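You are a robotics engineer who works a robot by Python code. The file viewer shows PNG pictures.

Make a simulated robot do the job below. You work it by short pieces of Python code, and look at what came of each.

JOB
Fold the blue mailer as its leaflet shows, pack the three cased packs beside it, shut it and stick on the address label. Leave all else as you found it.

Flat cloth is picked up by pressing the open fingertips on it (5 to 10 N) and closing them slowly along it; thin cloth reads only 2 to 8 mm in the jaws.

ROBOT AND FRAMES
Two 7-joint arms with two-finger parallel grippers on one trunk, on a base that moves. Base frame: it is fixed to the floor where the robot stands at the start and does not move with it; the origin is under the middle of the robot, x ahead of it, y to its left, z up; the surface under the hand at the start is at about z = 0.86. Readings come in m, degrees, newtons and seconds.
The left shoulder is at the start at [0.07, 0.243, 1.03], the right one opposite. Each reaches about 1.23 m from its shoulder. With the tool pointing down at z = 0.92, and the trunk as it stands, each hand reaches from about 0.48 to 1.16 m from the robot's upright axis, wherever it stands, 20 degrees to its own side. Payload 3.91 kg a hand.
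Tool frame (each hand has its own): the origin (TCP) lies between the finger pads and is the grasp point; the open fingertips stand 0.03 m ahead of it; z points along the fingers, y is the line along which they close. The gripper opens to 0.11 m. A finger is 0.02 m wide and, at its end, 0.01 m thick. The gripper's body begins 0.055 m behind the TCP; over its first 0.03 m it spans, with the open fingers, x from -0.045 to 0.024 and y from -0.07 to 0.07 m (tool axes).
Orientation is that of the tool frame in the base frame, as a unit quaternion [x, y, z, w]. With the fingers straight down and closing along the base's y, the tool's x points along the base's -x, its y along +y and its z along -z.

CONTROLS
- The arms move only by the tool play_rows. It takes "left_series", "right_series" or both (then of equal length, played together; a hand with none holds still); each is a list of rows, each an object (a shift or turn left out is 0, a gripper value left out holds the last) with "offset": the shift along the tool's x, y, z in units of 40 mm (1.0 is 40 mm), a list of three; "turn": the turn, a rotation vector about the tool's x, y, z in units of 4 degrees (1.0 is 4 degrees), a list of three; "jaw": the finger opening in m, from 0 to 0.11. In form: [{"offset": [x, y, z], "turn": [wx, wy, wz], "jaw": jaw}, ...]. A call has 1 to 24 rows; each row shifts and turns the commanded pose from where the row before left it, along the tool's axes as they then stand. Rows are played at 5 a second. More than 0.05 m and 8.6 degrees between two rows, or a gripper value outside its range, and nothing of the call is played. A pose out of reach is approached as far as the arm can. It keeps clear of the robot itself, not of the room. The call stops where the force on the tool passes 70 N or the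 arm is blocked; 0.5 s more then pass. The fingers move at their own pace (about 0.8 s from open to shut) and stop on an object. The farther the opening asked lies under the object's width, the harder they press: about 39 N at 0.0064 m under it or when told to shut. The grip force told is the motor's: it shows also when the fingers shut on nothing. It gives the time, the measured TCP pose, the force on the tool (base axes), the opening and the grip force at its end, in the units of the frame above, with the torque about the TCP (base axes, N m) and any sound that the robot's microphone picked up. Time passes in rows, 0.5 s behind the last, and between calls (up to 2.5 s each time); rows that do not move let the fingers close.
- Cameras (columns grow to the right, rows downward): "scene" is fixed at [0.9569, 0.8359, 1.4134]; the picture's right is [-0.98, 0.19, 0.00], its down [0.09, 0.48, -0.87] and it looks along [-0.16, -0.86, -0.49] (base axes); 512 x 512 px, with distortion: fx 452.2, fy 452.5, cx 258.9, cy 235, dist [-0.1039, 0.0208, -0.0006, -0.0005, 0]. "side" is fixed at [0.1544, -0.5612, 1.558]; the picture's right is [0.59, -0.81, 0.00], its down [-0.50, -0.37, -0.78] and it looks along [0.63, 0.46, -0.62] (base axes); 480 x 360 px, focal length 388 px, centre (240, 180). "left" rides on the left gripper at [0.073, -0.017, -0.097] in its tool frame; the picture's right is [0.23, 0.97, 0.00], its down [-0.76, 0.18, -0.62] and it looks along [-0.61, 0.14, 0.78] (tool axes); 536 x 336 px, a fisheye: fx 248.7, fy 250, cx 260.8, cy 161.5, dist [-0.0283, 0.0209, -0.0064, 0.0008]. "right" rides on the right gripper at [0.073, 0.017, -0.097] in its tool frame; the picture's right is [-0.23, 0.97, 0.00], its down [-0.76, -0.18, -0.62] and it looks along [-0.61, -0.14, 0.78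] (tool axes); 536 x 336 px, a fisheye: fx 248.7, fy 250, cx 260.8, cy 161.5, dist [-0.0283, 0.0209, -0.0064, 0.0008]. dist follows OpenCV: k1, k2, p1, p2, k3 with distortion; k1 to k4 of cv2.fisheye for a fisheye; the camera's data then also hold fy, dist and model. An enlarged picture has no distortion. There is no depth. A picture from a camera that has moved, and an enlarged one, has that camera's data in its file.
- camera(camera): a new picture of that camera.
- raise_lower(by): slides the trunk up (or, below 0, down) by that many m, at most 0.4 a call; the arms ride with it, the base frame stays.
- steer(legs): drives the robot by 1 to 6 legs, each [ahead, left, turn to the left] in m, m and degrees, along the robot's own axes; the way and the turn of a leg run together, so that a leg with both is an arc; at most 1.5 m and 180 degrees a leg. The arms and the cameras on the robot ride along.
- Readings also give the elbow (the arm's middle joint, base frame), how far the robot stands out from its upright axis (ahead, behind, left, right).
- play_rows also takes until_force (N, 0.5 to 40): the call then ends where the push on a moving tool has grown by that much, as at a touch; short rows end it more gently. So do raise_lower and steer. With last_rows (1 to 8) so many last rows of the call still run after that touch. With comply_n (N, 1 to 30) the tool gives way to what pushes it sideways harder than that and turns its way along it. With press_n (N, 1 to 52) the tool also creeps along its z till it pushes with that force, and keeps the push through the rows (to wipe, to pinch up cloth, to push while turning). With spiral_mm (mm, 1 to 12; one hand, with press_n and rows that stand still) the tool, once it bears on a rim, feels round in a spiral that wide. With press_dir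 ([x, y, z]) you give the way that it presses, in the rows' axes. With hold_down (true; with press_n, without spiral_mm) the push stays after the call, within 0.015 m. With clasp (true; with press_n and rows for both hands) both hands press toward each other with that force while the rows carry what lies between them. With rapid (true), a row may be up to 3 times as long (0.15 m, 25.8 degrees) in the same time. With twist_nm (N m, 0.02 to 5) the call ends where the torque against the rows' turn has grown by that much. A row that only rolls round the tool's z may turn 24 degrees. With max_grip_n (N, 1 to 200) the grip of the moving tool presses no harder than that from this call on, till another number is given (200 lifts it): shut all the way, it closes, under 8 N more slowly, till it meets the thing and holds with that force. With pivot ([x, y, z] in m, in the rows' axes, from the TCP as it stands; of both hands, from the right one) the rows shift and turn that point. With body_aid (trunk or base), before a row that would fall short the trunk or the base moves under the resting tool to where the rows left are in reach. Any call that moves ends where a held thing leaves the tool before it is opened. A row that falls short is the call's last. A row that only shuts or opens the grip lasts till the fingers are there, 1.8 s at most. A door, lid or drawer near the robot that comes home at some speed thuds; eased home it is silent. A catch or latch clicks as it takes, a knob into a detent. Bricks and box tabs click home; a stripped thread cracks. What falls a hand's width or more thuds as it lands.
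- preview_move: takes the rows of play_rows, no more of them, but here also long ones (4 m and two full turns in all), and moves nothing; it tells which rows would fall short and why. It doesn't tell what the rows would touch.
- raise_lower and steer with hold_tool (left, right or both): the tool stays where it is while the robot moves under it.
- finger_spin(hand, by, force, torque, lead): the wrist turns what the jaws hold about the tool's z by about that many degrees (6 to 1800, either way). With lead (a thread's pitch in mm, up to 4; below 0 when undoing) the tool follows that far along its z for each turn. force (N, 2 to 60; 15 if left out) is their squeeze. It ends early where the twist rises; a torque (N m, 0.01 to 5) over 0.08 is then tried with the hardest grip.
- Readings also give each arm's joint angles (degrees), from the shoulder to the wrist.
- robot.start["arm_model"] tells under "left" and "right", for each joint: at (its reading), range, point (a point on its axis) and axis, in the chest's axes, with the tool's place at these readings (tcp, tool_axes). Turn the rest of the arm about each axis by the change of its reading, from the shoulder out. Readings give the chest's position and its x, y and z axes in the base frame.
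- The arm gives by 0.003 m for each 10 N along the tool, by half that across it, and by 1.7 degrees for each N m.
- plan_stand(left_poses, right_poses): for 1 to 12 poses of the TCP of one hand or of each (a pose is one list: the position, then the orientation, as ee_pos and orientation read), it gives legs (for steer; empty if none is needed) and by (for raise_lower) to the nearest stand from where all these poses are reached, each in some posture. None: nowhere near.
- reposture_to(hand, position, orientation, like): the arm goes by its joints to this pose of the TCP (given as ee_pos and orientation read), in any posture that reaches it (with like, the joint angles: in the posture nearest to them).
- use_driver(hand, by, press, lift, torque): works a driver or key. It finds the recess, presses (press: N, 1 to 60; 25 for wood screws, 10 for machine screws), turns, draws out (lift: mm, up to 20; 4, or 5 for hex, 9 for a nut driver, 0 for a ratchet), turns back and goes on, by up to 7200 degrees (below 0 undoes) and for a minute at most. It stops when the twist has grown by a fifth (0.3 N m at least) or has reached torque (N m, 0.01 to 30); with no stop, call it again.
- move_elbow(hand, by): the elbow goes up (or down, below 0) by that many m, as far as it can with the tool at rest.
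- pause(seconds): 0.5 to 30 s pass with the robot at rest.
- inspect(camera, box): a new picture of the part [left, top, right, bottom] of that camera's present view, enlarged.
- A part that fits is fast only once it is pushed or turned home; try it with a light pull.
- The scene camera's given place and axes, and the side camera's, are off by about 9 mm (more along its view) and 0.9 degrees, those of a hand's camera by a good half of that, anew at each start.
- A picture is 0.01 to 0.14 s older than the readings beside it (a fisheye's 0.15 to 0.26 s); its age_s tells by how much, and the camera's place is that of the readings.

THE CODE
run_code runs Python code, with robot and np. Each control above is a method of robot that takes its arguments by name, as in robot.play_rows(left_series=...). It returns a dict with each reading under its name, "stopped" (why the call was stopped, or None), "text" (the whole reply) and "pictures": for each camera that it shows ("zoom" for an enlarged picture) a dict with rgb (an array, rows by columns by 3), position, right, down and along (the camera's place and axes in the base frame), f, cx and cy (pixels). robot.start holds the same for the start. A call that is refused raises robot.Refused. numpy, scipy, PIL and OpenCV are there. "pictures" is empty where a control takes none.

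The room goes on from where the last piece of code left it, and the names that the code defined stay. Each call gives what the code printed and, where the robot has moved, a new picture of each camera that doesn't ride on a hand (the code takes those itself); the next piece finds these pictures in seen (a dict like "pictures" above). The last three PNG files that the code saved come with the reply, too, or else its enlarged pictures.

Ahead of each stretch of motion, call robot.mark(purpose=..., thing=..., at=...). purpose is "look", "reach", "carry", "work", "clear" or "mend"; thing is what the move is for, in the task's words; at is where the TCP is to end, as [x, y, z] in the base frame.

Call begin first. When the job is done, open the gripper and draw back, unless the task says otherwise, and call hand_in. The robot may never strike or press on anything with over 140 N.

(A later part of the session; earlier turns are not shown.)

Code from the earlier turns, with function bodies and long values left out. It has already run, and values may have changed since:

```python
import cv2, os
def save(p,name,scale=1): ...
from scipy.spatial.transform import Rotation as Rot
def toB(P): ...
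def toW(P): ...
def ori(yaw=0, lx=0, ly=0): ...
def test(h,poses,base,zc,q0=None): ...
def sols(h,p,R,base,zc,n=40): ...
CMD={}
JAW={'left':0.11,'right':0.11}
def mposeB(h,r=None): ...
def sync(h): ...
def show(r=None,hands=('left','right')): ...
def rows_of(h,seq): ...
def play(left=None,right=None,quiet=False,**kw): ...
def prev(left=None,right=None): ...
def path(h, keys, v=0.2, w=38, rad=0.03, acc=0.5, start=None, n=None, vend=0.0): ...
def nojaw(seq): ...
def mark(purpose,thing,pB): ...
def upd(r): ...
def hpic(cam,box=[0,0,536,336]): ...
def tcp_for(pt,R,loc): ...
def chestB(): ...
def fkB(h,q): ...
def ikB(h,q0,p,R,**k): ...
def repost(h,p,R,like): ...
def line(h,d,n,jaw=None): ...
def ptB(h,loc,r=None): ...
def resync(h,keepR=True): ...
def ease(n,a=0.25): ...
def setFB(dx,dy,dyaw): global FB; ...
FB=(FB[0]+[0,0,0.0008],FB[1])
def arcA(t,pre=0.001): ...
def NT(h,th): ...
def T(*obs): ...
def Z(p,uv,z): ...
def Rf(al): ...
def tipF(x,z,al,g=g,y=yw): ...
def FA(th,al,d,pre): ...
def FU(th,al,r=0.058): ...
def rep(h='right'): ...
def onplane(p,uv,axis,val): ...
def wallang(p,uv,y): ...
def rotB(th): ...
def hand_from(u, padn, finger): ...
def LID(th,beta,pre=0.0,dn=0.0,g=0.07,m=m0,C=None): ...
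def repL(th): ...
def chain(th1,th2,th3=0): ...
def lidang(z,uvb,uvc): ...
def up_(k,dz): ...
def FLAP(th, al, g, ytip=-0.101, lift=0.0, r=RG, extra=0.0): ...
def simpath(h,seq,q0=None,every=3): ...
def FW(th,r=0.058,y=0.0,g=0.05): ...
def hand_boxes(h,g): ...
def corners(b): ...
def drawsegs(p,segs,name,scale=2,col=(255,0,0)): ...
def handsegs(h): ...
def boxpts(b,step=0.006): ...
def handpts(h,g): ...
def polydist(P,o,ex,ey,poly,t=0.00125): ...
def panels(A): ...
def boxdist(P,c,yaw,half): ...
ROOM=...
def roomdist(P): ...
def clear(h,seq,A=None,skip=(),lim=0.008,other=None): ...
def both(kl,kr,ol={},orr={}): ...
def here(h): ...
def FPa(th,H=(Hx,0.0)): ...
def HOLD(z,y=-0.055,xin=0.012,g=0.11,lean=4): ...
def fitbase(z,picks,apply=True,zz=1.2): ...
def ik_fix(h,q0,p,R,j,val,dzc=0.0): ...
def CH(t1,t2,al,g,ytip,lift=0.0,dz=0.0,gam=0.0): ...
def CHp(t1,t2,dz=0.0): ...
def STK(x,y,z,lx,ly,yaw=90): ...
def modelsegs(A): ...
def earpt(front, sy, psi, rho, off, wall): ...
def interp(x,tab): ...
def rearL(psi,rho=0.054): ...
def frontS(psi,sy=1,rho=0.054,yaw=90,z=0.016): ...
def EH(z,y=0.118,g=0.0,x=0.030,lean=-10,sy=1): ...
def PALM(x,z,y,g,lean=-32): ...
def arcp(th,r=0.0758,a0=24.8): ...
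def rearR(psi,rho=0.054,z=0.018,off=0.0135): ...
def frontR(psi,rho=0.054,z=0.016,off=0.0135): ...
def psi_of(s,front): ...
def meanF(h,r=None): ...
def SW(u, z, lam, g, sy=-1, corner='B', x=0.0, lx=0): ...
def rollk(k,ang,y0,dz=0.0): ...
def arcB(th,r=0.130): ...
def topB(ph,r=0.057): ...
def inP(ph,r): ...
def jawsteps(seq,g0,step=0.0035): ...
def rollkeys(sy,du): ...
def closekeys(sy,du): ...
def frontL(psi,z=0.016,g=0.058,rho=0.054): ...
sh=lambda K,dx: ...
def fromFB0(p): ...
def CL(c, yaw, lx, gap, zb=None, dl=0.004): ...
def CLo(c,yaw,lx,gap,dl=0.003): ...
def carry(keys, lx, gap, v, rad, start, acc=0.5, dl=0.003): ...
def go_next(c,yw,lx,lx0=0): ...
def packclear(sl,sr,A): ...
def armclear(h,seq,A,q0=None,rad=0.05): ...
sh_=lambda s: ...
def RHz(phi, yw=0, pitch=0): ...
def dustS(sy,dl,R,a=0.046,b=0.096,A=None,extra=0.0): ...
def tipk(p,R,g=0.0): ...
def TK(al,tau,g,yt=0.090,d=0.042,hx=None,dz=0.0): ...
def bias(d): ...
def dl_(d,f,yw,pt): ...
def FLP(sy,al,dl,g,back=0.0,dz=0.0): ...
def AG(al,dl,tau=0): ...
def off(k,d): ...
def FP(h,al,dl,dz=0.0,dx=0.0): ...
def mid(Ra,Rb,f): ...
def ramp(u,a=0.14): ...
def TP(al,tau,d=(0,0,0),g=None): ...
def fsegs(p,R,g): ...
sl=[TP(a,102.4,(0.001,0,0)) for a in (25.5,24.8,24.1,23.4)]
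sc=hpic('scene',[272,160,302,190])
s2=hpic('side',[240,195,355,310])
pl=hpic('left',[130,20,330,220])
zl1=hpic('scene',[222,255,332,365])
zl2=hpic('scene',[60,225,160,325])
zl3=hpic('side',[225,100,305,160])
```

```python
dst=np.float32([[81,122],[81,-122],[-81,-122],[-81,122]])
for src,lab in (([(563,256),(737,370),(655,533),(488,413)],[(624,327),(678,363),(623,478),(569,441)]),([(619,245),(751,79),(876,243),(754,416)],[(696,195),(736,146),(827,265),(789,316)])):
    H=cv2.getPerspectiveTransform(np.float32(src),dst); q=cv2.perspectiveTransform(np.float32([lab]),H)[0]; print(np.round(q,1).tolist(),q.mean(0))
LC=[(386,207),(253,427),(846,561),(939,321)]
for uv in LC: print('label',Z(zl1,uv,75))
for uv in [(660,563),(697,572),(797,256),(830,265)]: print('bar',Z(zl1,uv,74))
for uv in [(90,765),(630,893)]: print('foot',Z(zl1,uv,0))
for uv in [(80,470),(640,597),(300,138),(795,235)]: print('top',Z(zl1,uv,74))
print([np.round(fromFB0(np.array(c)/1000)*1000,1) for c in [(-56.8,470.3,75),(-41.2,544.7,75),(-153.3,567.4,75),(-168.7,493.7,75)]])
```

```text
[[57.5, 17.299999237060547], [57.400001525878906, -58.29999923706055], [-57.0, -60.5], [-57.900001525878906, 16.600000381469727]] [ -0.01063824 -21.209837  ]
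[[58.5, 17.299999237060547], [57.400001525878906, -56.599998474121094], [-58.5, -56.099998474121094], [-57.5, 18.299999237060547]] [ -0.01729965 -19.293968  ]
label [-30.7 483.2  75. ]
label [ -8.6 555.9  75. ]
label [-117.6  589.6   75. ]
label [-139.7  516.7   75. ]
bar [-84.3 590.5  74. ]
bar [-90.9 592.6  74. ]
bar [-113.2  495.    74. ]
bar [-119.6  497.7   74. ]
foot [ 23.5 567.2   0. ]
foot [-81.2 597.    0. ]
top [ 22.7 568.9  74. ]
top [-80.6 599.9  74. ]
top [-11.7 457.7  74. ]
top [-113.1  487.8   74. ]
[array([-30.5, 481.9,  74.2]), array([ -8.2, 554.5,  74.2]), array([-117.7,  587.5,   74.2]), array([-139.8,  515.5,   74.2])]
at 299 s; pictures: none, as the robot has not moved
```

```python
def RL(yaw,pitch,side):
    y,pp=np.radians(yaw),np.radians(pitch)
    tz=np.array([np.cos(y)*np.cos(pp),np.sin(y)*np.cos(pp),-np.sin(pp)]); tx=side*np.array([-np.sin(y),np.cos(y),0.])
    return np.stack([tx,np.cross(tz,tx),tz],1)
LE=np.array([-0.1287,0.5523,0.0748]); LY=-17.0; LU=np.array([np.cos(np.radians(LY)),np.sin(np.radians(LY)),0])
pl0,Rl0=CMD['left']
for side in (1,-1):
    Rp=RL(LY,0,side); pre=tipk(LE-LU*0.025,Rp,0.03)
    Rq=RL(0,9,side); put=tipk([-0.036,-0.022,0.090],Rq,0.0)
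    ks=[(pl0+np.array([0,0.04,0.0]),Rl0,0.008),(np.array([-0.15,0.27,0.12]),mid(Rl0,Rp,0.35),0.03),(np.array([-0.225,0.47,0.10]),mid(Rl0,Rp,0.85),0.03),(pre[0]-LU*0.03,Rp,0.03),pre]
    s1=path('left',ks,v=0.2,w=40,rad=[0.015,0.06,0.06,0.03])
    print('side',side,len(s1),np.degrees(Rot.from_matrix(Rp@Rl0.T).magnitude()))
    q1=simpath('left',s1,every=4)
    clear('left',s1,AG(21,88,101),skip=('D','H','N'),lim=0.02)
    s2=path('left',[(pre[0]+np.array([0.04,0,0.06]),Rp,0),(put[0]+np.array([0,0,0.04]),Rq,0),put],start=pre)
    q2=simpath('left',s2,q0=q1,every=4)
    armclear('left',s1+s2,AG(0,88,90))
    prev(left=s1+s2)
```

```text
side 1 18 103.32745709439108
0 [-73. 129.  94.] [  31   62  -62  107  -14   43 -104] err 0 0 elb [-0.41  0.66  0.26] wr [-0.07  0.32  0.09]
4 [-119.  226.  110.] [   9   71  -47  113    9   44 -111] err 0 0 elb [-0.5   0.71  0.3 ] wr [-0.16  0.41  0.08]
8 [-175.  336.  113.] [ -18   84  -34  119   49   53 -125] err 0 0 elb [-0.55  0.74  0.4 ] wr [-0.29  0.48  0.07]
12 [-216.  458.  100.] [ -18   96  -50  120   78   70 -120] err 0 0 elb [-0.52  0.75  0.51] wr [-0.38  0.55  0.07]
16 [-189.  571.   75.] [ -10   99  -58  113   89   68 -103] err 0 0 elb [-0.53  0.75  0.53] wr [-0.37  0.63  0.07]
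17 [-181.  568.   75.] [  -9   98  -59  113   89   67 -103] err 0 0 elb [-0.53  0.75  0.53] wr [-0.36  0.62  0.07]
clear left {'dustl/fing': (np.float64(11.4), 0), 'dustl/tip': (np.float64(1.8), 0), 'earfl/fing': (np.float64(10.7), 0), 'earfl/tip': (np.float64(11.4), 0), 'f/fing': (np.float64(12.8), 0), 'f/tip': (np.float64(12.1), 0), 'inl/fing': (np.float64(11.2), 0), 'inl/tip': (np.float64(8.9), 0), 'outl/fing': (np.float64(7.3), 0), 'outl/tip': (np.float64(8.6), 1), 'tuck/fing': (np.float64(18.2), 0), 'tuck/tip': (np.float64(-0.8), 0)}
0 [-177.  568.   81.] [  -7   98  -59  114   89   66 -103] err 0 0 elb [-0.53  0.75  0.53] wr [-0.36  0.62  0.08]
4 [-130.  484.  135.] [   0   98  -56  123  102   57 -116] err 0 0 elb [-0.54  0.75  0.53] wr [-0.31  0.53  0.14]
8 [-110.  328.  135.] [   6   82  -53  132  124   55 -150] err 0 0 elb [-0.52  0.74  0.39] wr [-0.3   0.36  0.15]
12 [-90. 171. 135.] [  34   63  -78  134  138   72 -171] err 0 0 elb [-0.41  0.66  0.27] wr [-0.28  0.19  0.15]
16 [-70.  15. 135.] [  58   42 -100  129  150   95 -171] err 0 0 elb [-0.22  0.51  0.26] wr [-0.26  0.02  0.16]
19 [-66. -22.  95.] [  57   36 -102  123  150   97 -169] err 0 0 elb [-0.2   0.46  0.23] wr [-0.25 -0.02  0.12]
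arm left 32 ('table', 4, array([-0.49,  0.71,  0.31]), array([  15.,   73.,  -53.,  113.,   13.,   44., -115.]))
preview: every row is in reach
side -1 20 118.4969658448752
0 [-73. 129.  94.] [  31   62  -62  107  -14   43 -104] err 0 0 elb [-0.41  0.66  0.26] wr [-0.07  0.32  0.09]
4 [-112.  216.  107.] [  17   74  -50  117  -16   33 -118] err 0 0 elb [-0.49  0.71  0.33] wr [-0.15  0.4   0.14]
8 [-163.  306.  116.] [ -47   80   10  126   -5   16 -154] err 0 0 elb [-0.6   0.75  0.4 ] wr [-0.26  0.46  0.17]
12 [-203.  411.  106.] [ -50   45   27  128  -66   22 -131] err 0 0 elb [-0.83  0.63  0.23] wr [-0.35  0.52  0.15]
16 [-216.  536.   85.] [ -30   12   45  119  -77   48 -155] err 0 0 elb [-0.83  0.37  0.02] wr [-0.39  0.6   0.1 ]
19 [-181.  568.   75.] [ -19    7   50  113  -82   55 -161] err 0 0 elb [-0.75  0.32 -0.02] wr [-0.36  0.62  0.07]
clear left {'dustl/fing': (np.float64(11.2), 0), 'dustl/tip': (np.float64(1.8), 0), 'earfl/fing': (np.float64(10.6), 0), 'earfl/tip': (np.float64(11.3), 1), 'f/fing': (np.float64(12.6), 0), 'f/tip': (np.float64(12.1), 0), 'inl/fing': (np.float64(11.0), 0), 'inl/tip': (np.float64(8.9), 0), 'outl/fing': (np.float64(7.2), 0), 'outl/tip': (np.float64(8.6), 1), 'tuck/fing': (np.float64(18.0), 0), 'tuck/tip': (np.float64(-0.8), 0)}
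0 [-177.  568.   81.] [ -18    7   51  114  -83   56 -160] err 0 0 elb [-0.74  0.32 -0.02] wr [-0.36  0.62  0.08]
4 [-130.  484.  135.] [ -19    9   40  123  -97   43 -145] err 0 0 elb [-0.75  0.34 -0.02] wr [-0.31  0.53  0.14]
8 [-110.  328.  135.] [ -21    4   22  132 -132   33 -122] err 0 0 elb [-0.76  0.28 -0.02] wr [-0.3   0.36  0.15]
12 [-90. 171. 135.] [ -16  -15   10  134 -159   36 -121] err 0 0 elb [-0.74  0.09 -0.02] wr [-0.28  0.19  0.15]
14 [-80.  93. 135.] [ -16  -23    5  132 -164   34 -126] err 9 3 elb [-0.73  0.01  0.  ] wr [-0.27  0.12  0.15]
15 [-75.  54. 135.] [ -16  -23    3  131 -164   33 -128] err 22 6 elb [-0.74  0.01  0.  ] wr [-0.26  0.1   0.15]
16 [-70.  15. 135.] [ -17  -23    1  129 -164   31 -131] err 41 10 elb [-0.74  0.01  0.  ] wr [-0.26  0.08  0.14]
17 [-66. -19. 125.] [ -17  -23    0  127 -164   28 -134] err 64 12 elb [-0.74  0.01  0.01] wr [-0.26  0.07  0.12]
18 [-66. -22. 102.] [ -18  -23    1  125 -164   26 -135] err 69 12 elb [-0.75  0.01  0.01] wr [-0.26  0.07  0.1 ]
19 [-66. -22.  95.] [ -18  -23    1  124 -164   25 -135] err 70 12 elb [-0.75  0.01  0.01] wr [-0.26  0.07  0.09]
arm left 45 ('table', 0, array([-0.4 ,  0.66,  0.26]), array([  32.,   62.,  -63.,  107.,  -13.,   43., -105.]))
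preview: left hand would fall short: row 20, 21, 22, 23, 24 (row 20: the arm would meet the robot's body; short by 0.029 m and 1.0 degrees; another posture of the arm reaches the last pose; with body_aid the robot looks for a place from which the rows are in reach)
at 299 s; pictures: scene, side
```

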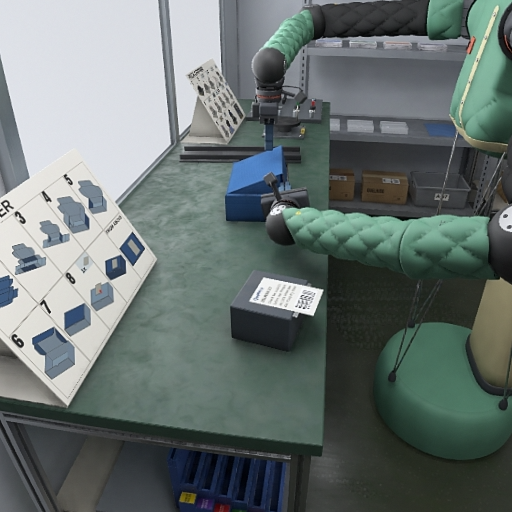

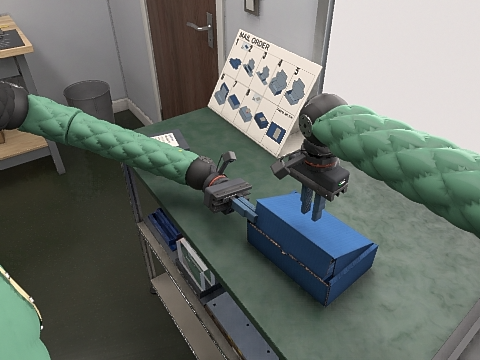

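```python
sl=[TP(a,t,(0.001,0,0)) for a,t in ((23.3,102.4),(23.0,102.3),(22.6,102.0),(22.2,101.6),(21.9,101.2),(21.8,101.0))]
kr=tipk([-0.026,-0.022,0.1235],ori(0),0.018)
sr=nojaw(path('right',[kr],v=0.06,acc=0.5,n=6))
print([np.round(s[0]*1000,1) for s in sl][-1])
mark('work','lid of the mailer',kr[0])
r=play(left=sl,right=sr)
sc=hpic('scene',[245,150,305,210]); save(sc,'a.png',2)
s2=hpic('side',[240,185,365,310]); save(s2,'b.png',2)
pl=hpic('left',[130,0,330,200]); save(pl,'c.png',1.5)
```

```text
[-74.7 121.4  90.1]
left p [-73.7 120.6  88.1] err [ 1.  -0.8 -2. ] [ 0.3  0.6 -0.1] F [1.14 0.38 3.1 ] M [0.46 0.07 0.07] gap 0.002 grip 38.5 q [  32   62  -64  108  -14   43 -104]
right p [-25.8 -21.  153.5] err [0.2 1.  0. ] [-0.1  0.2 -0.2] F [ 0.49  0.12 -0.4 ] M [-0.01 -0.01  0.  ] gap 0.0184 grip 0.1 q [ 84  22 -98 105  81 -81  79]
  | left joints allow a turn about the tool's z of: [110.0, -320.0] / right joints allow a turn about the tool's z of: [110.0, -250.0] / stops so far: 1
at 301 s; pictures: scene, side, a.png, b.png, c.png
```

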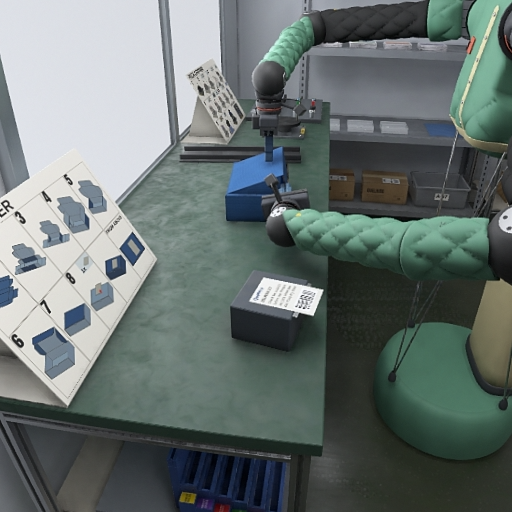

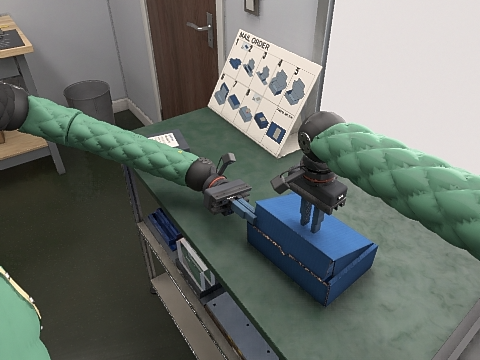

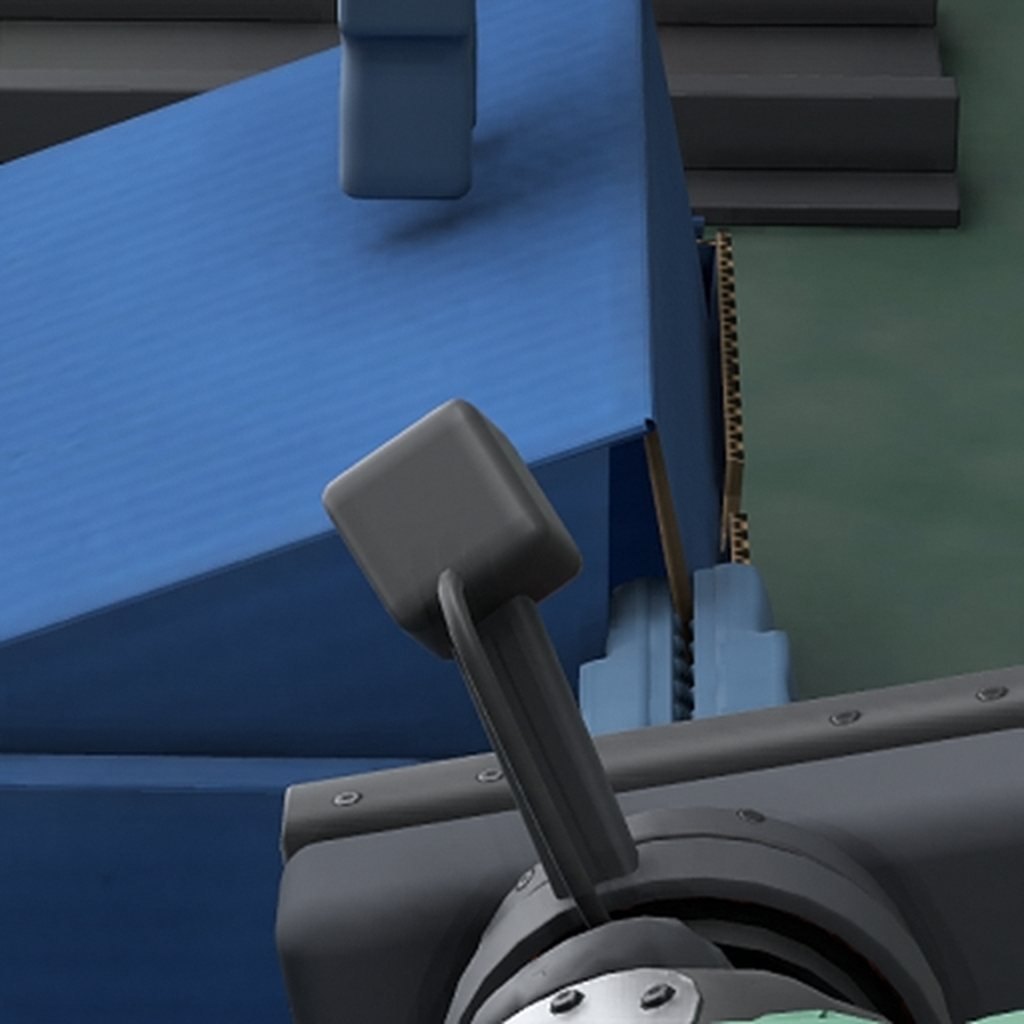

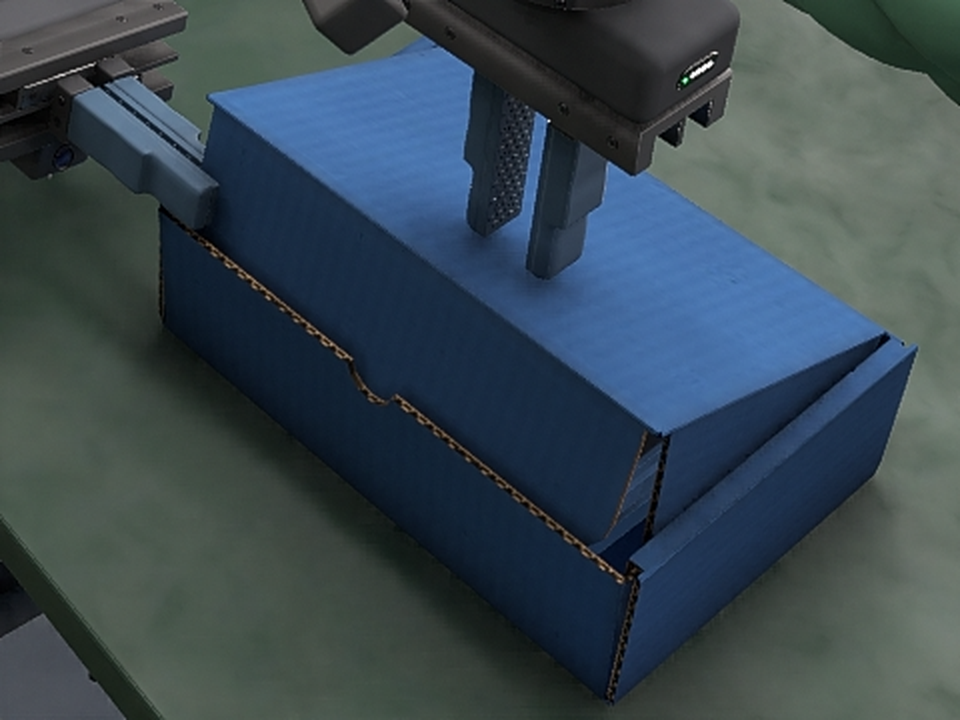

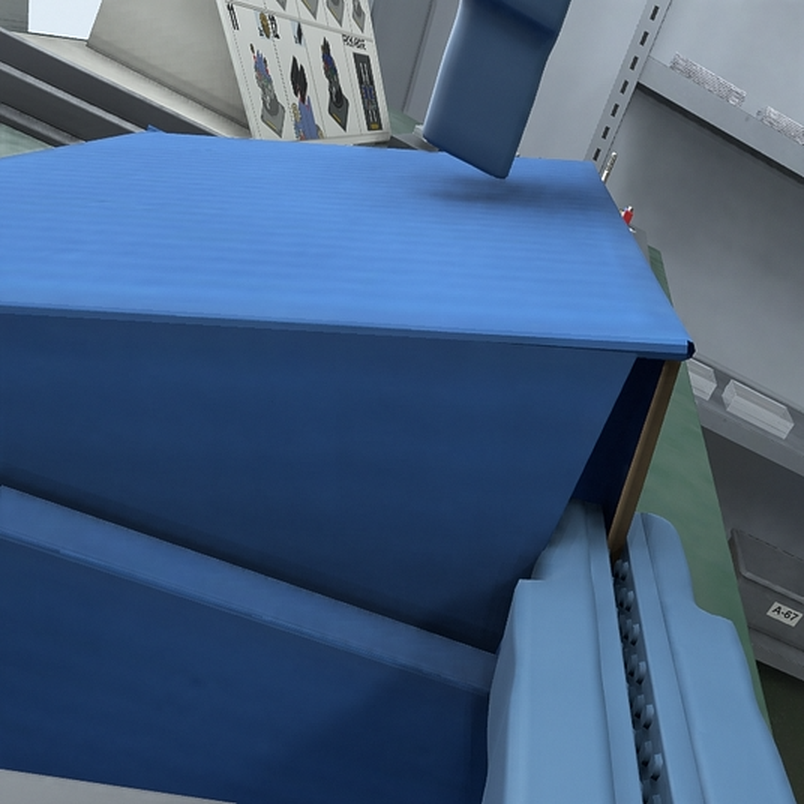

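```python
pl0,Rl0=CMD['left']
d1=np.array([-0.0010,0,0.0008]); d2=np.array([-0.0025,0,0.0015])
sl=[(pl0+d1,Rl0,0.007),(pl0+d2,Rl0,None),(pl0+d2+[0,0.001,0],Rl0,None)]+[(pl0+d2+[0,y,0],Rl0,None) for y in (0.005,0.013,0.024,0.034,0.040)]
kr=tipk([-0.0265,-0.022,0.1212],ori(0),None)
mark('clear','tuck flap of the mailer',sl[-1][0])
r=play(left=sl,right=[kr])
sc=hpic('scene',[220,140,310,230]); save(sc,'a.png',2)
s2=hpic('side',[235,180,385,315]); save(s2,'b.png',2)
```

```text
left p [-75.2 161.1  90.4] err [ 2.  -0.3 -1.2] [-0.3  0.7 -0.3] F [ 0.01  1.24 -0.1 ] M [-0.02 -0.01  0.  ] gap 0.0075 grip 0.0 q [  30   65  -62  107  -11   46 -107]
right p [-26.4 -20.8 150.5] err [ 0.1  1.2 -0.7] [-0.1  0.2 -0.2] F [ 1.31  0.52 -0.4 ] M [ 0.01  0.01 -0.01] gap 0.0184 grip 0.1 q [ 84  22 -99 105  81 -81  78]
  | left joints allow a turn about the tool's z of: [110.0, -320.0] / right joints allow a turn about the tool's z of: [110.0, -250.0] / stops so far: 1
at 303 s; pictures: scene, side, a.png, b.png
```

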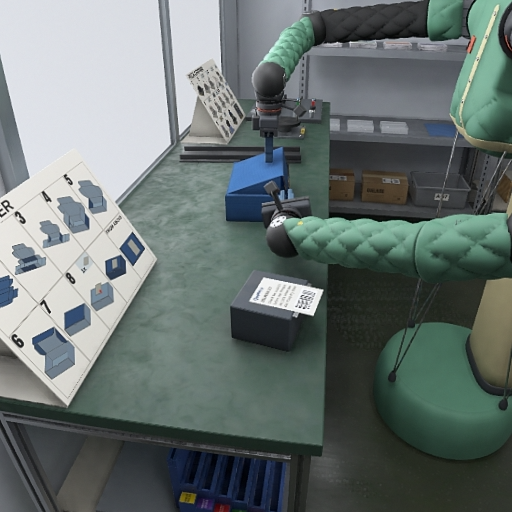

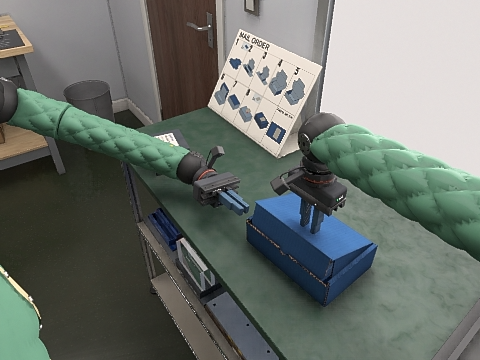

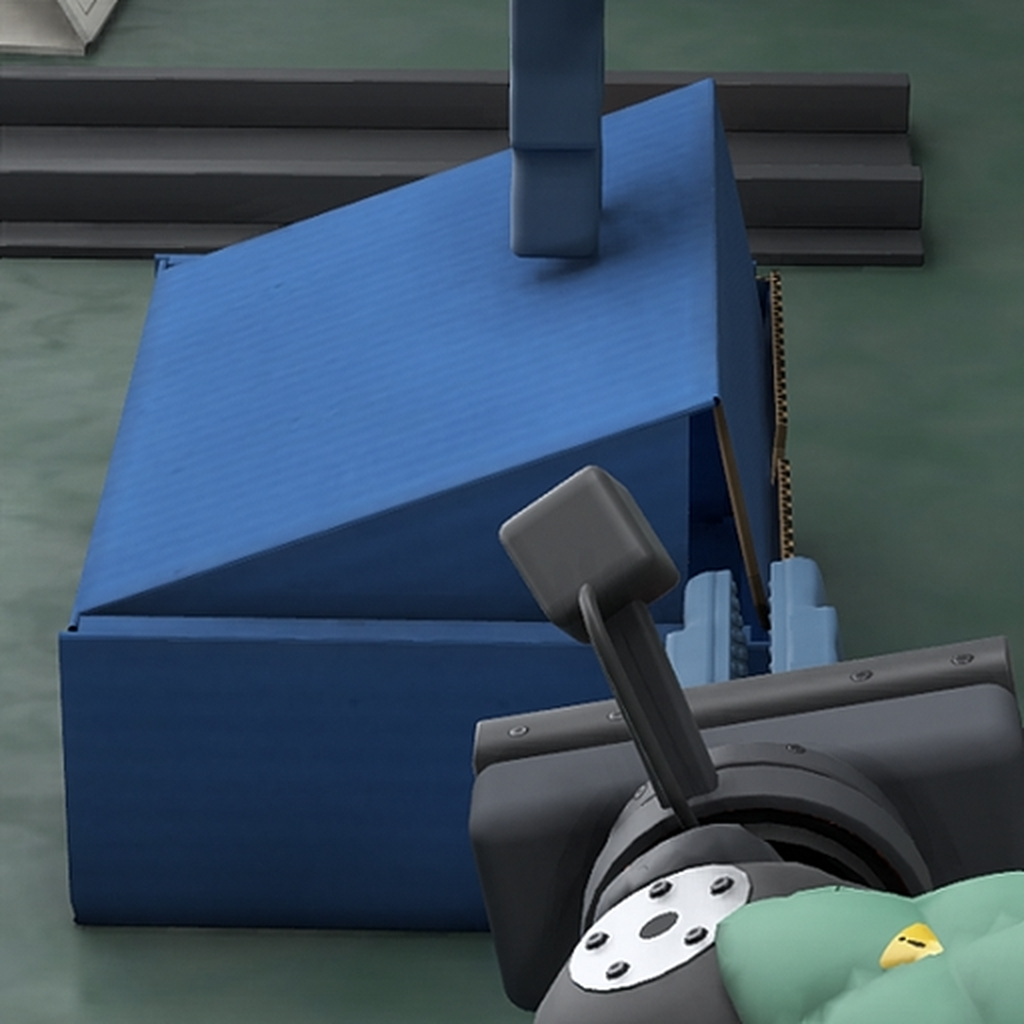

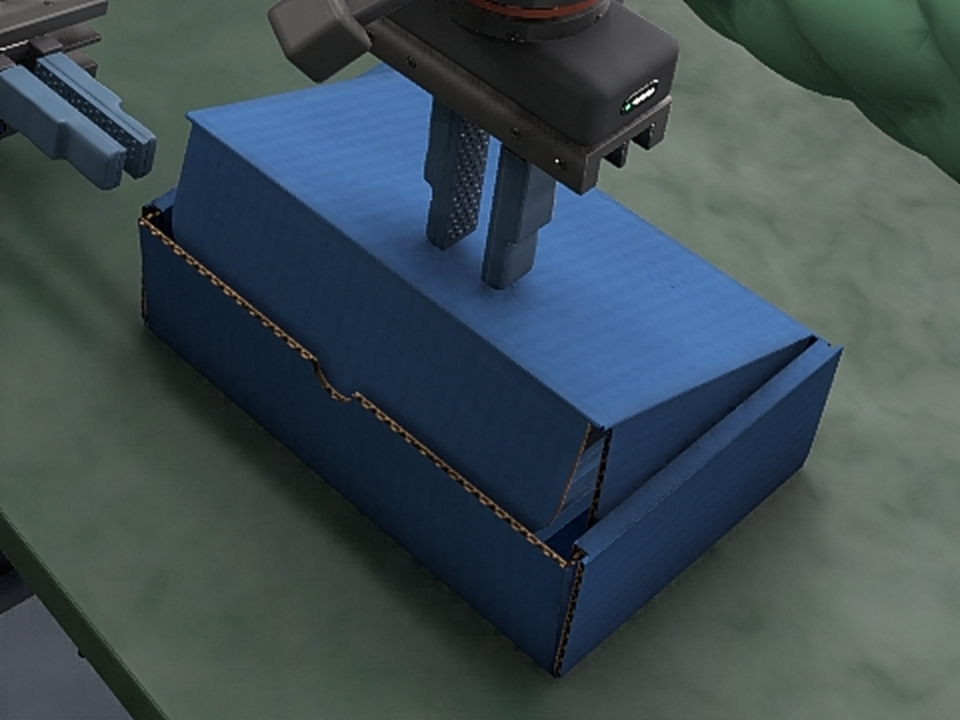

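```python
LEw=toW(LE); LUw=FB[1]@LU
for uv in [(557,677),(144,326),(803,465)]: print('side foot',Z(s2,uv,0))
for uv in [(75,922)]: print('scene foot',Z(sc,uv,0))
for uv in [(581,558),(841,350),(141,208)]: print('side top',Z(s2,uv,74.5))
for uv in [(61,635),(157,256)]: print('scene top',Z(sc,uv,74.5))
```

```text
side foot [ -74.6 -122.3    0. ]
side foot [-78.1 118.5   0. ]
side foot [  84.6 -121.9    0. ]
scene foot [ 82.2 121.6   0. ]
side top [ -75.3 -121.6   74.5]
side top [  82.7 -123.2   74.5]
side top [-79.4 119.8  74.5]
scene top [ 82.3 123.4  74.5]
scene top [  84.2 -118.4   74.5]
at 303 s; pictures: none, as the robot has not moved
```

```python
setFB(0.003,-0.0004,0.65); LE=toB(LEw); LU=FB[1].T@LUw; LY=np.degrees(np.arctan2(LU[1],LU[0])); print(LE,LY)
pr0,Rr0=CMD['right']; tip0=pr0+Rr0[:,2]*0.03; print(tip0)
rad=np.hypot(0.0793-(tip0[0]-0.009),tip0[2]-0.0736); a0=np.arctan2(tip0[2]-0.0736,0.0793-(tip0[0]-0.009)); print(rad,np.degrees(a0))
def LIDP(z,g=None):
    a=np.arcsin((z-0.0736)/rad); return tipk([0.0793-rad*np.cos(a)+0.009,tip0[1],z],Rr0,g)
sr=[LIDP(z) for z in (0.118,0.113,0.108,0.103,0.098,0.093,0.088,0.083,0.079,0.076,0.0745)]
mark('work','lid of the mailer',sr[-1][0])
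r=play(right=sr,until_force=14)
sc=hpic('scene',[220,140,310,230]); save(sc,'a.png',2)
s2=hpic('side',[235,180,385,315]); save(s2,'b.png',2)
```

```text
[-0.12542148  0.55415849  0.0748    ] -17.65
[-0.02974314 -0.02126395  0.1212    ]
0.12727899691359848 21.96138206772802
left p [-76.4 162.3  90.5] err [ 1.9 -0.3 -1.1] [-0.3  0.7 -0.3] F [ 0.31 -0.03  0.6 ] M [ 0.03  0.02 -0.01] gap 0.0075 grip 0.1 q [  30   65  -62  107  -11   46 -107]
right p [-38.3 -19.9 104.1] err [ 0.7  1.3 -0.4] [-0.   0.1 -0.2] F [1.01 0.95 3.1 ] M [ 0.04 -0.06  0.  ] gap 0.0184 grip 0.0 q [  81   22 -101  105   78  -78   79]
  | right joints allow a turn about the tool's z of: [110.0, -250.0] / stops so far: 1
at 305 s; pictures: scene, side, a.png, b.png
```

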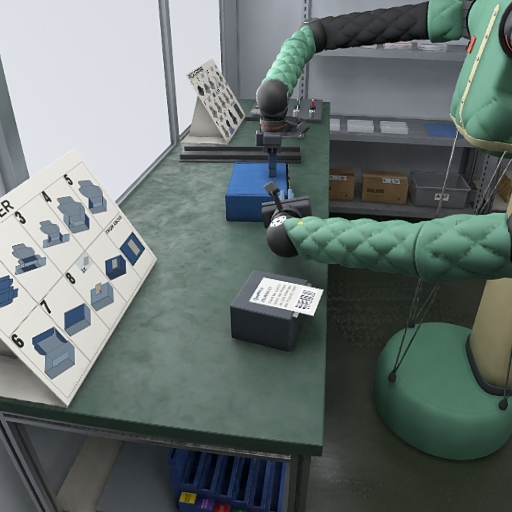

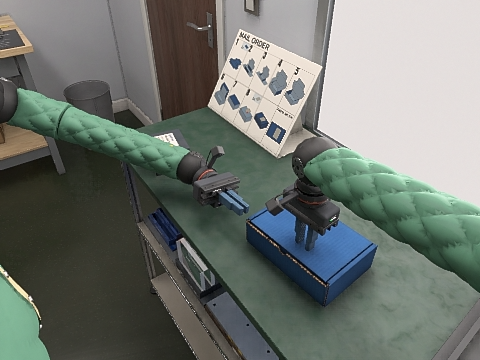

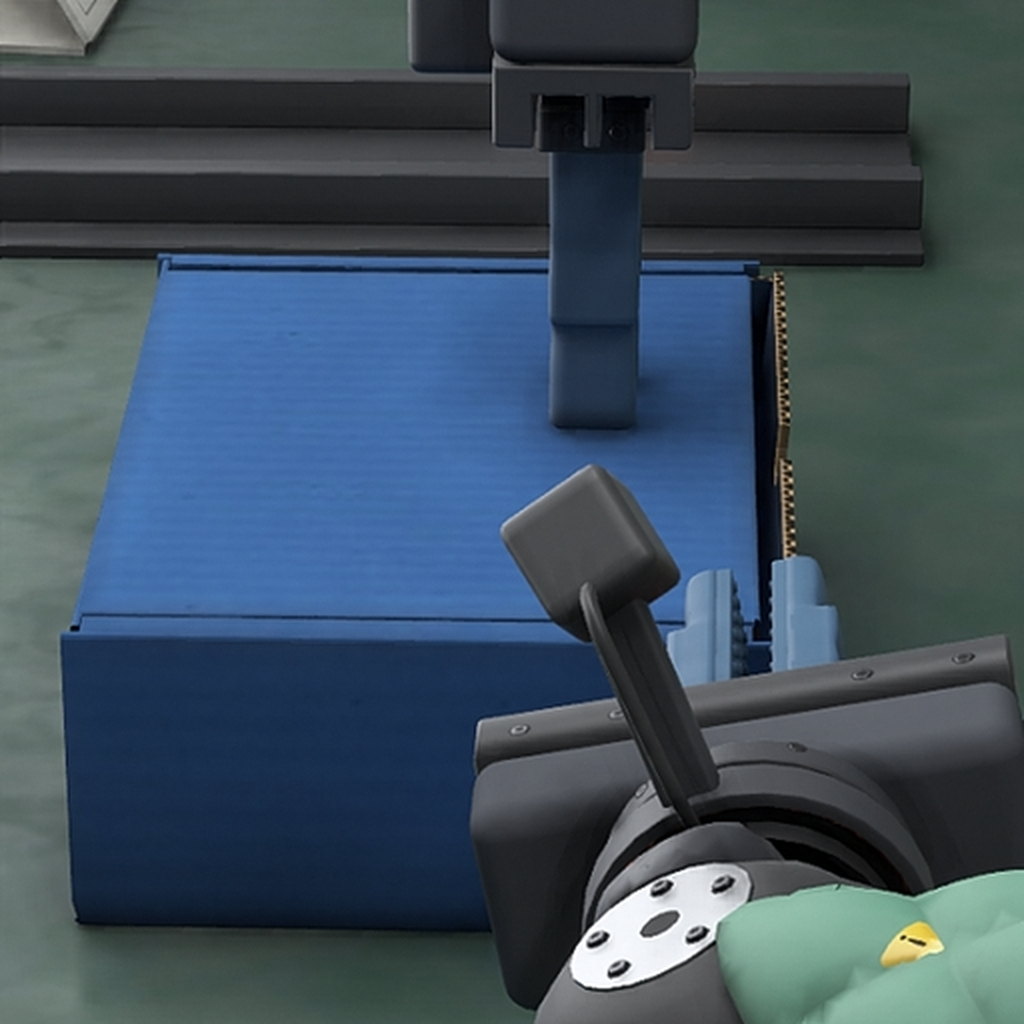

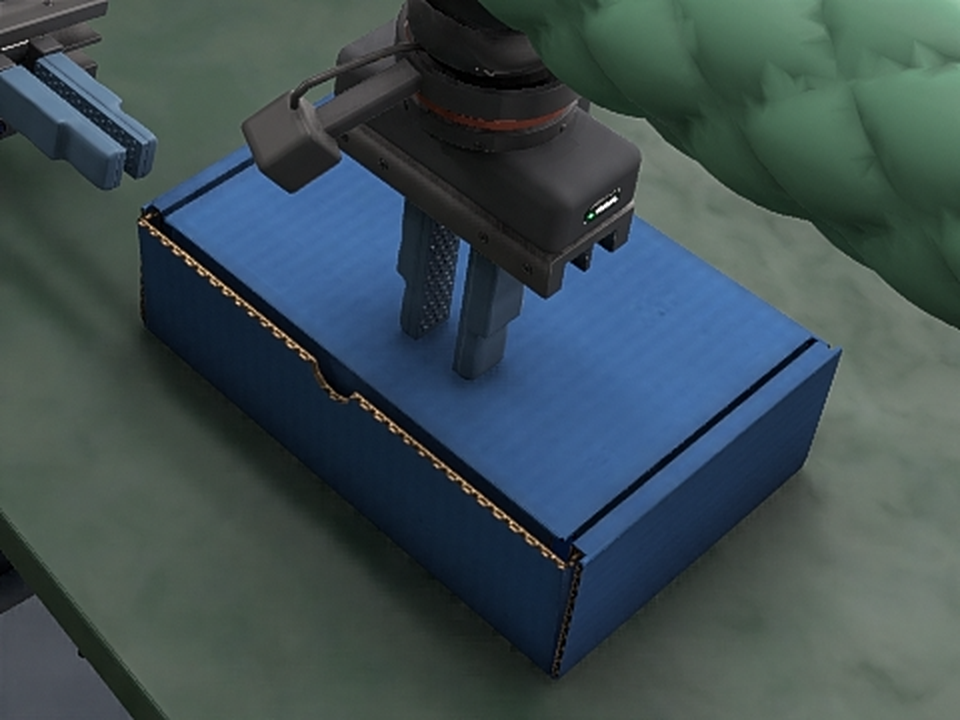

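```python
pl0,Rl0=CMD['left']; REY=-18
Rp=RL(LY+REY,0,1); GP=LE+LU*0.015
pre=tipk(GP-Rp[:,2]*0.036,Rp,0.03)
ks=[(np.array([-0.135,0.30,0.115]),mid(Rl0,Rp,0.35),0.02),(np.array([-0.205,0.50,0.10]),mid(Rl0,Rp,0.85),0.03),(pre[0]-Rp[:,2]*0.022,Rp,0.03),pre]
s1=path('left',ks,v=0.2,w=40,rad=[0.06,0.06,0.03]); s1=jawsteps(s1,0.007)
print(len(s1),np.round(pre[0]*1000))
q1=simpath('left',s1,every=3)
ASH=AG(0,89,90)
clear('left',s1,ASH,skip=('D','H','N'),lim=0.025); armclear('left',s1,ASH)
Rq=Rot.from_euler('y',8,degrees=True).as_matrix()@RL(REY,0,1); put=tipk([-0.042,-0.020,0.089],Rq,0.0)
s2=path('left',[(pre[0]+np.array([0.03,-0.03,0.05]),Rp,0),(put[0]+np.array([0,0.03,0.03]),Rq,0),put],start=pre)
q2=simpath('left',s2,q0=q1,every=4)
pr0,Rr0=CMD['right']
sr=jawsteps(path('right',[(pr0+np.array([0,0,0.035]),Rr0,0.018),tipk([0.036,-0.020,0.140],ori(0),0.040)],v=[0.05,0.08],rad=0.025,n=len(s1)),0.018)
prev(left=s1+s2,right=sr); print(ROOM.keys() if hasattr(ROOM,'keys') else ROOM)
```

```text
16 [-165.  588.   75.]
0 [-81. 169.  93.] [  29   65  -61  107  -11   47 -106] err 0 0 elb [-0.42  0.68  0.28] wr [-0.08  0.36  0.09]
3 [-115.  250.  107.] [  14   74  -52  111    8   48 -108] err 0 0 elb [-0.49  0.72  0.32] wr [-0.15  0.44  0.08]
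6 [-152.  348.  111.] [   0   84  -48  113   33   54 -111] err 0 0 elb [-0.53  0.75  0.41] wr [-0.23  0.52  0.08]
9 [-187.  447.  104.] [  -6   94  -54  113   53   63 -107] err 0 0 elb [-0.53  0.75  0.5 ] wr [-0.31  0.59  0.08]
12 [-194.  551.   87.] [ -6  98 -60 108  63  67 -93] err 0 0 elb [-0.53  0.75  0.54] wr [-0.34  0.67  0.08]
15 [-165.  588.   75.] [ -3  97 -61 104  65  64 -84] err 0 0 elb [-0.53  0.75  0.53] wr [-0.32  0.7   0.07]
clear left {'disp/ball': (np.float64(15.0), 4), 'earfl/tip': (np.float64(21.7), 0), 'f/tip': (np.float64(22.9), 0), 'inl/tip': (np.float64(24.4), 0), 'outl/tip': (np.float64(18.0), 0)}
arm left 11 ('disp', 4, array([-0.5 ,  0.73,  0.36]), array([  14.,   78.,  -56.,  112.,   19.,   49., -111.]))
0 [-161.  585.   81.] [ -2  97 -61 104  65  63 -84] err 0 0 elb [-0.53  0.75  0.53] wr [-0.32  0.7   0.08]
4 [-125.  474.  125.] [  4  97 -58 117  76  50 -97] err 0 0 elb [-0.53  0.75  0.52] wr [-0.28  0.58  0.13]
8 [-106.  318.  124.] [   8   84  -55  128  104   40 -131] err 0 0 elb [-0.52  0.75  0.41] wr [-0.27  0.41  0.13]
12 [-87. 163. 123.] [  30   67  -73  132  132   50 -164] err 0 0 elb [-0.43  0.69  0.29] wr [-0.26  0.24  0.14]
16 [-70.  12. 114.] [  57   47 -101  128  144   74 -167] err 0 0 elb [-0.25  0.55  0.27] wr [-0.25  0.07  0.14]
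18 [-70. -11.  93.] [  60   43 -107  125  144   77 -163] err 0 0 elb [-0.22  0.52  0.28] wr [-0.25  0.05  0.12]
preview: every row is in reach
dict_keys(['D', 'H', 'N', 'rack', 'disp', 'fixture'])
at 305 s; pictures: scene, side
```

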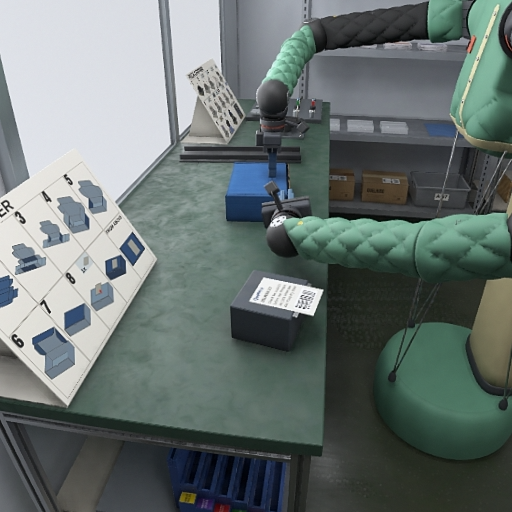

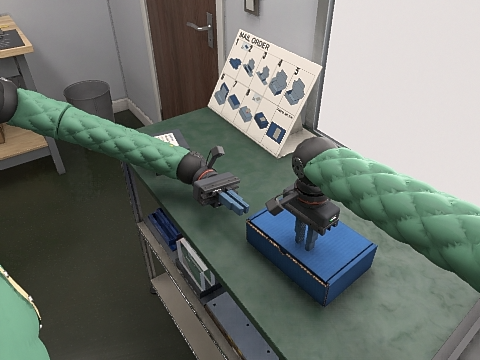

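```python
def RYR(yaw,pitch,roll):
    R=RL(yaw,pitch,1); tz=R[:,2]; lf=R[:,0]; upv=np.cross(tz,lf); t=np.radians(roll)
    tx=upv*np.cos(t)+lf*np.sin(t); return np.stack([tx,np.cross(tz,tx),tz],1)
print(np.round(RYR(-90.65,0,10.8)-Rl0,3))
LV=np.array([-LU[1],LU[0],0])
LAB=np.array([LE+LU*a+LV*b for a in np.linspace(0,0.114,20) for b in np.linspace(-0.038,0.038,14)])
from scipy.spatial import cKDTree
def labclear(seq,h='left'):
    g=JAW[h]; out=[]; tr=cKDTree(LAB)
    for p,R,j in seq:
        g=g if j is None else j; P,N=handpts(h,g); d=tr.query(P@R.T+p)[0]; out.append((round(d.min()*1000),N[d.argmin()]))
    print([(a,str(b)) for a,b in out])
ks=[(np.array([-0.135,0.27,0.135]),RYR(-72,6,38),0.02),(np.array([-0.205,0.44,0.125]),RYR(-50,5,70),0.03),(pre[0]-Rp[:,2]*0.040,Rp,0.03),pre]
s1=path('left',ks,v=0.2,w=40,rad=[0.07,0.07,0.035]); s1=jawsteps(s1,0.007)
print(len(s1)); labclear(s1)
clear('left',s1,ASH,skip=('D','H','N'),lim=0.03); armclear('left',s1,ASH)
sr=jawsteps(path('right',[(pr0+np.array([0,0,0.035]),Rr0,0.018),tipk([0.036,-0.020,0.140],ori(0),0.040)],v=[0.05,0.08],rad=0.025,n=len(s1)),0.018)
prev(left=s1,right=sr)
```

```text
[[ 0.  0. -0.]
 [-0.  0.  0.]
 [-0.  0. -0.]]
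17
[(92, 'ball'), (85, 'ball'), (75, 'ball'), (68, 'ball'), (65, 'ball'), (68, 'ball'), (77, 'ball'), (66, 'body'), (63, 'rail'), (62, 'rail'), (71, 'fing'), (49, 'tip'), (33, 'tip'), (43, 'tip'), (48, 'tip'), (28, 'tip'), (22, 'tip')]
clear left {'dustl/tip': (np.float64(27.5), 0), 'earfl/tip': (np.float64(21.0), 0), 'f/tip': (np.float64(22.1), 0), 'inl/tip': (np.float64(23.6), 0), 'lid/tip': (np.float64(28.4), 0), 'outl/tip': (np.float64(17.3), 0)}
arm left 44 ('disp', 0, array([-0.42,  0.68,  0.28]), array([  30.,   66.,  -63.,  107.,  -10.,   46., -106.]))
preview: every row is in reach
at 305 s; pictures: scene, side
```

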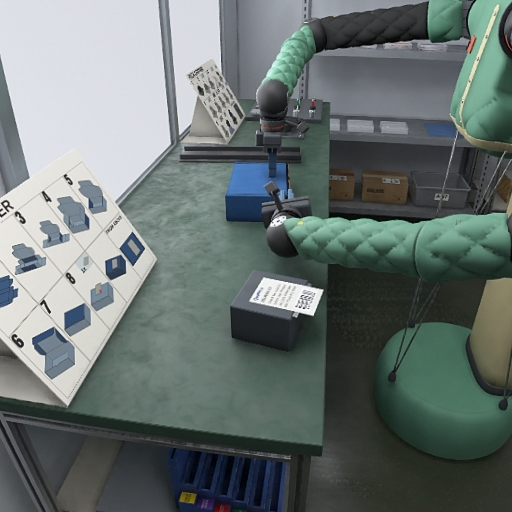

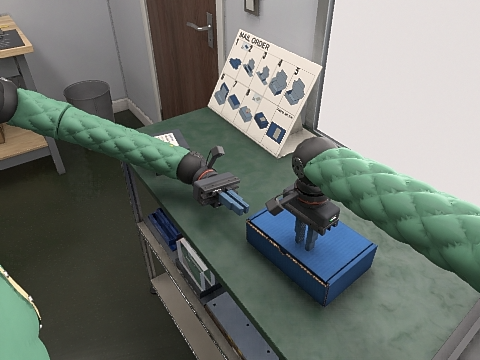

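```python
mark('reach','address label',pre[0])
r=play(left=s1,right=sr)
sc=hpic('scene',[220,140,310,230]); save(sc,'a.png',2)
zl1=hpic('scene',[260,260,360,360]); save(zl1,'b.png',2)
pl=hpic('left'); save(pl,'c.png',2)
```

```text
left p [-163.4  588.    73.9] err [ 1.3 -0.1 -0.9] [-0.3  0.6  0.2] F [-0.94  0.5  -0.1 ] M [ 0.02 -0.02  0.  ] gap 0.0297 grip 0.1 q [  9  97 -72 105  63  62 -84]
right p [ 36.2 -20.1 170.4] err [ 0.2 -0.1  0.4] [-0.2 -0.1 -0.3] F [-0.45  0.62 -0.3 ] M [ 0.01 -0.02  0.01] gap 0.0402 grip 0.1 q [ 85  20 -97  97  83 -82  71]
  | left joints allow a turn about the tool's z of: [90.0, -250.0] / right joints allow a turn about the tool's z of: [100.0, -240.0] / stops so far: 1
at 309 s; pictures: scene, side, a.png, b.png, c.png
```

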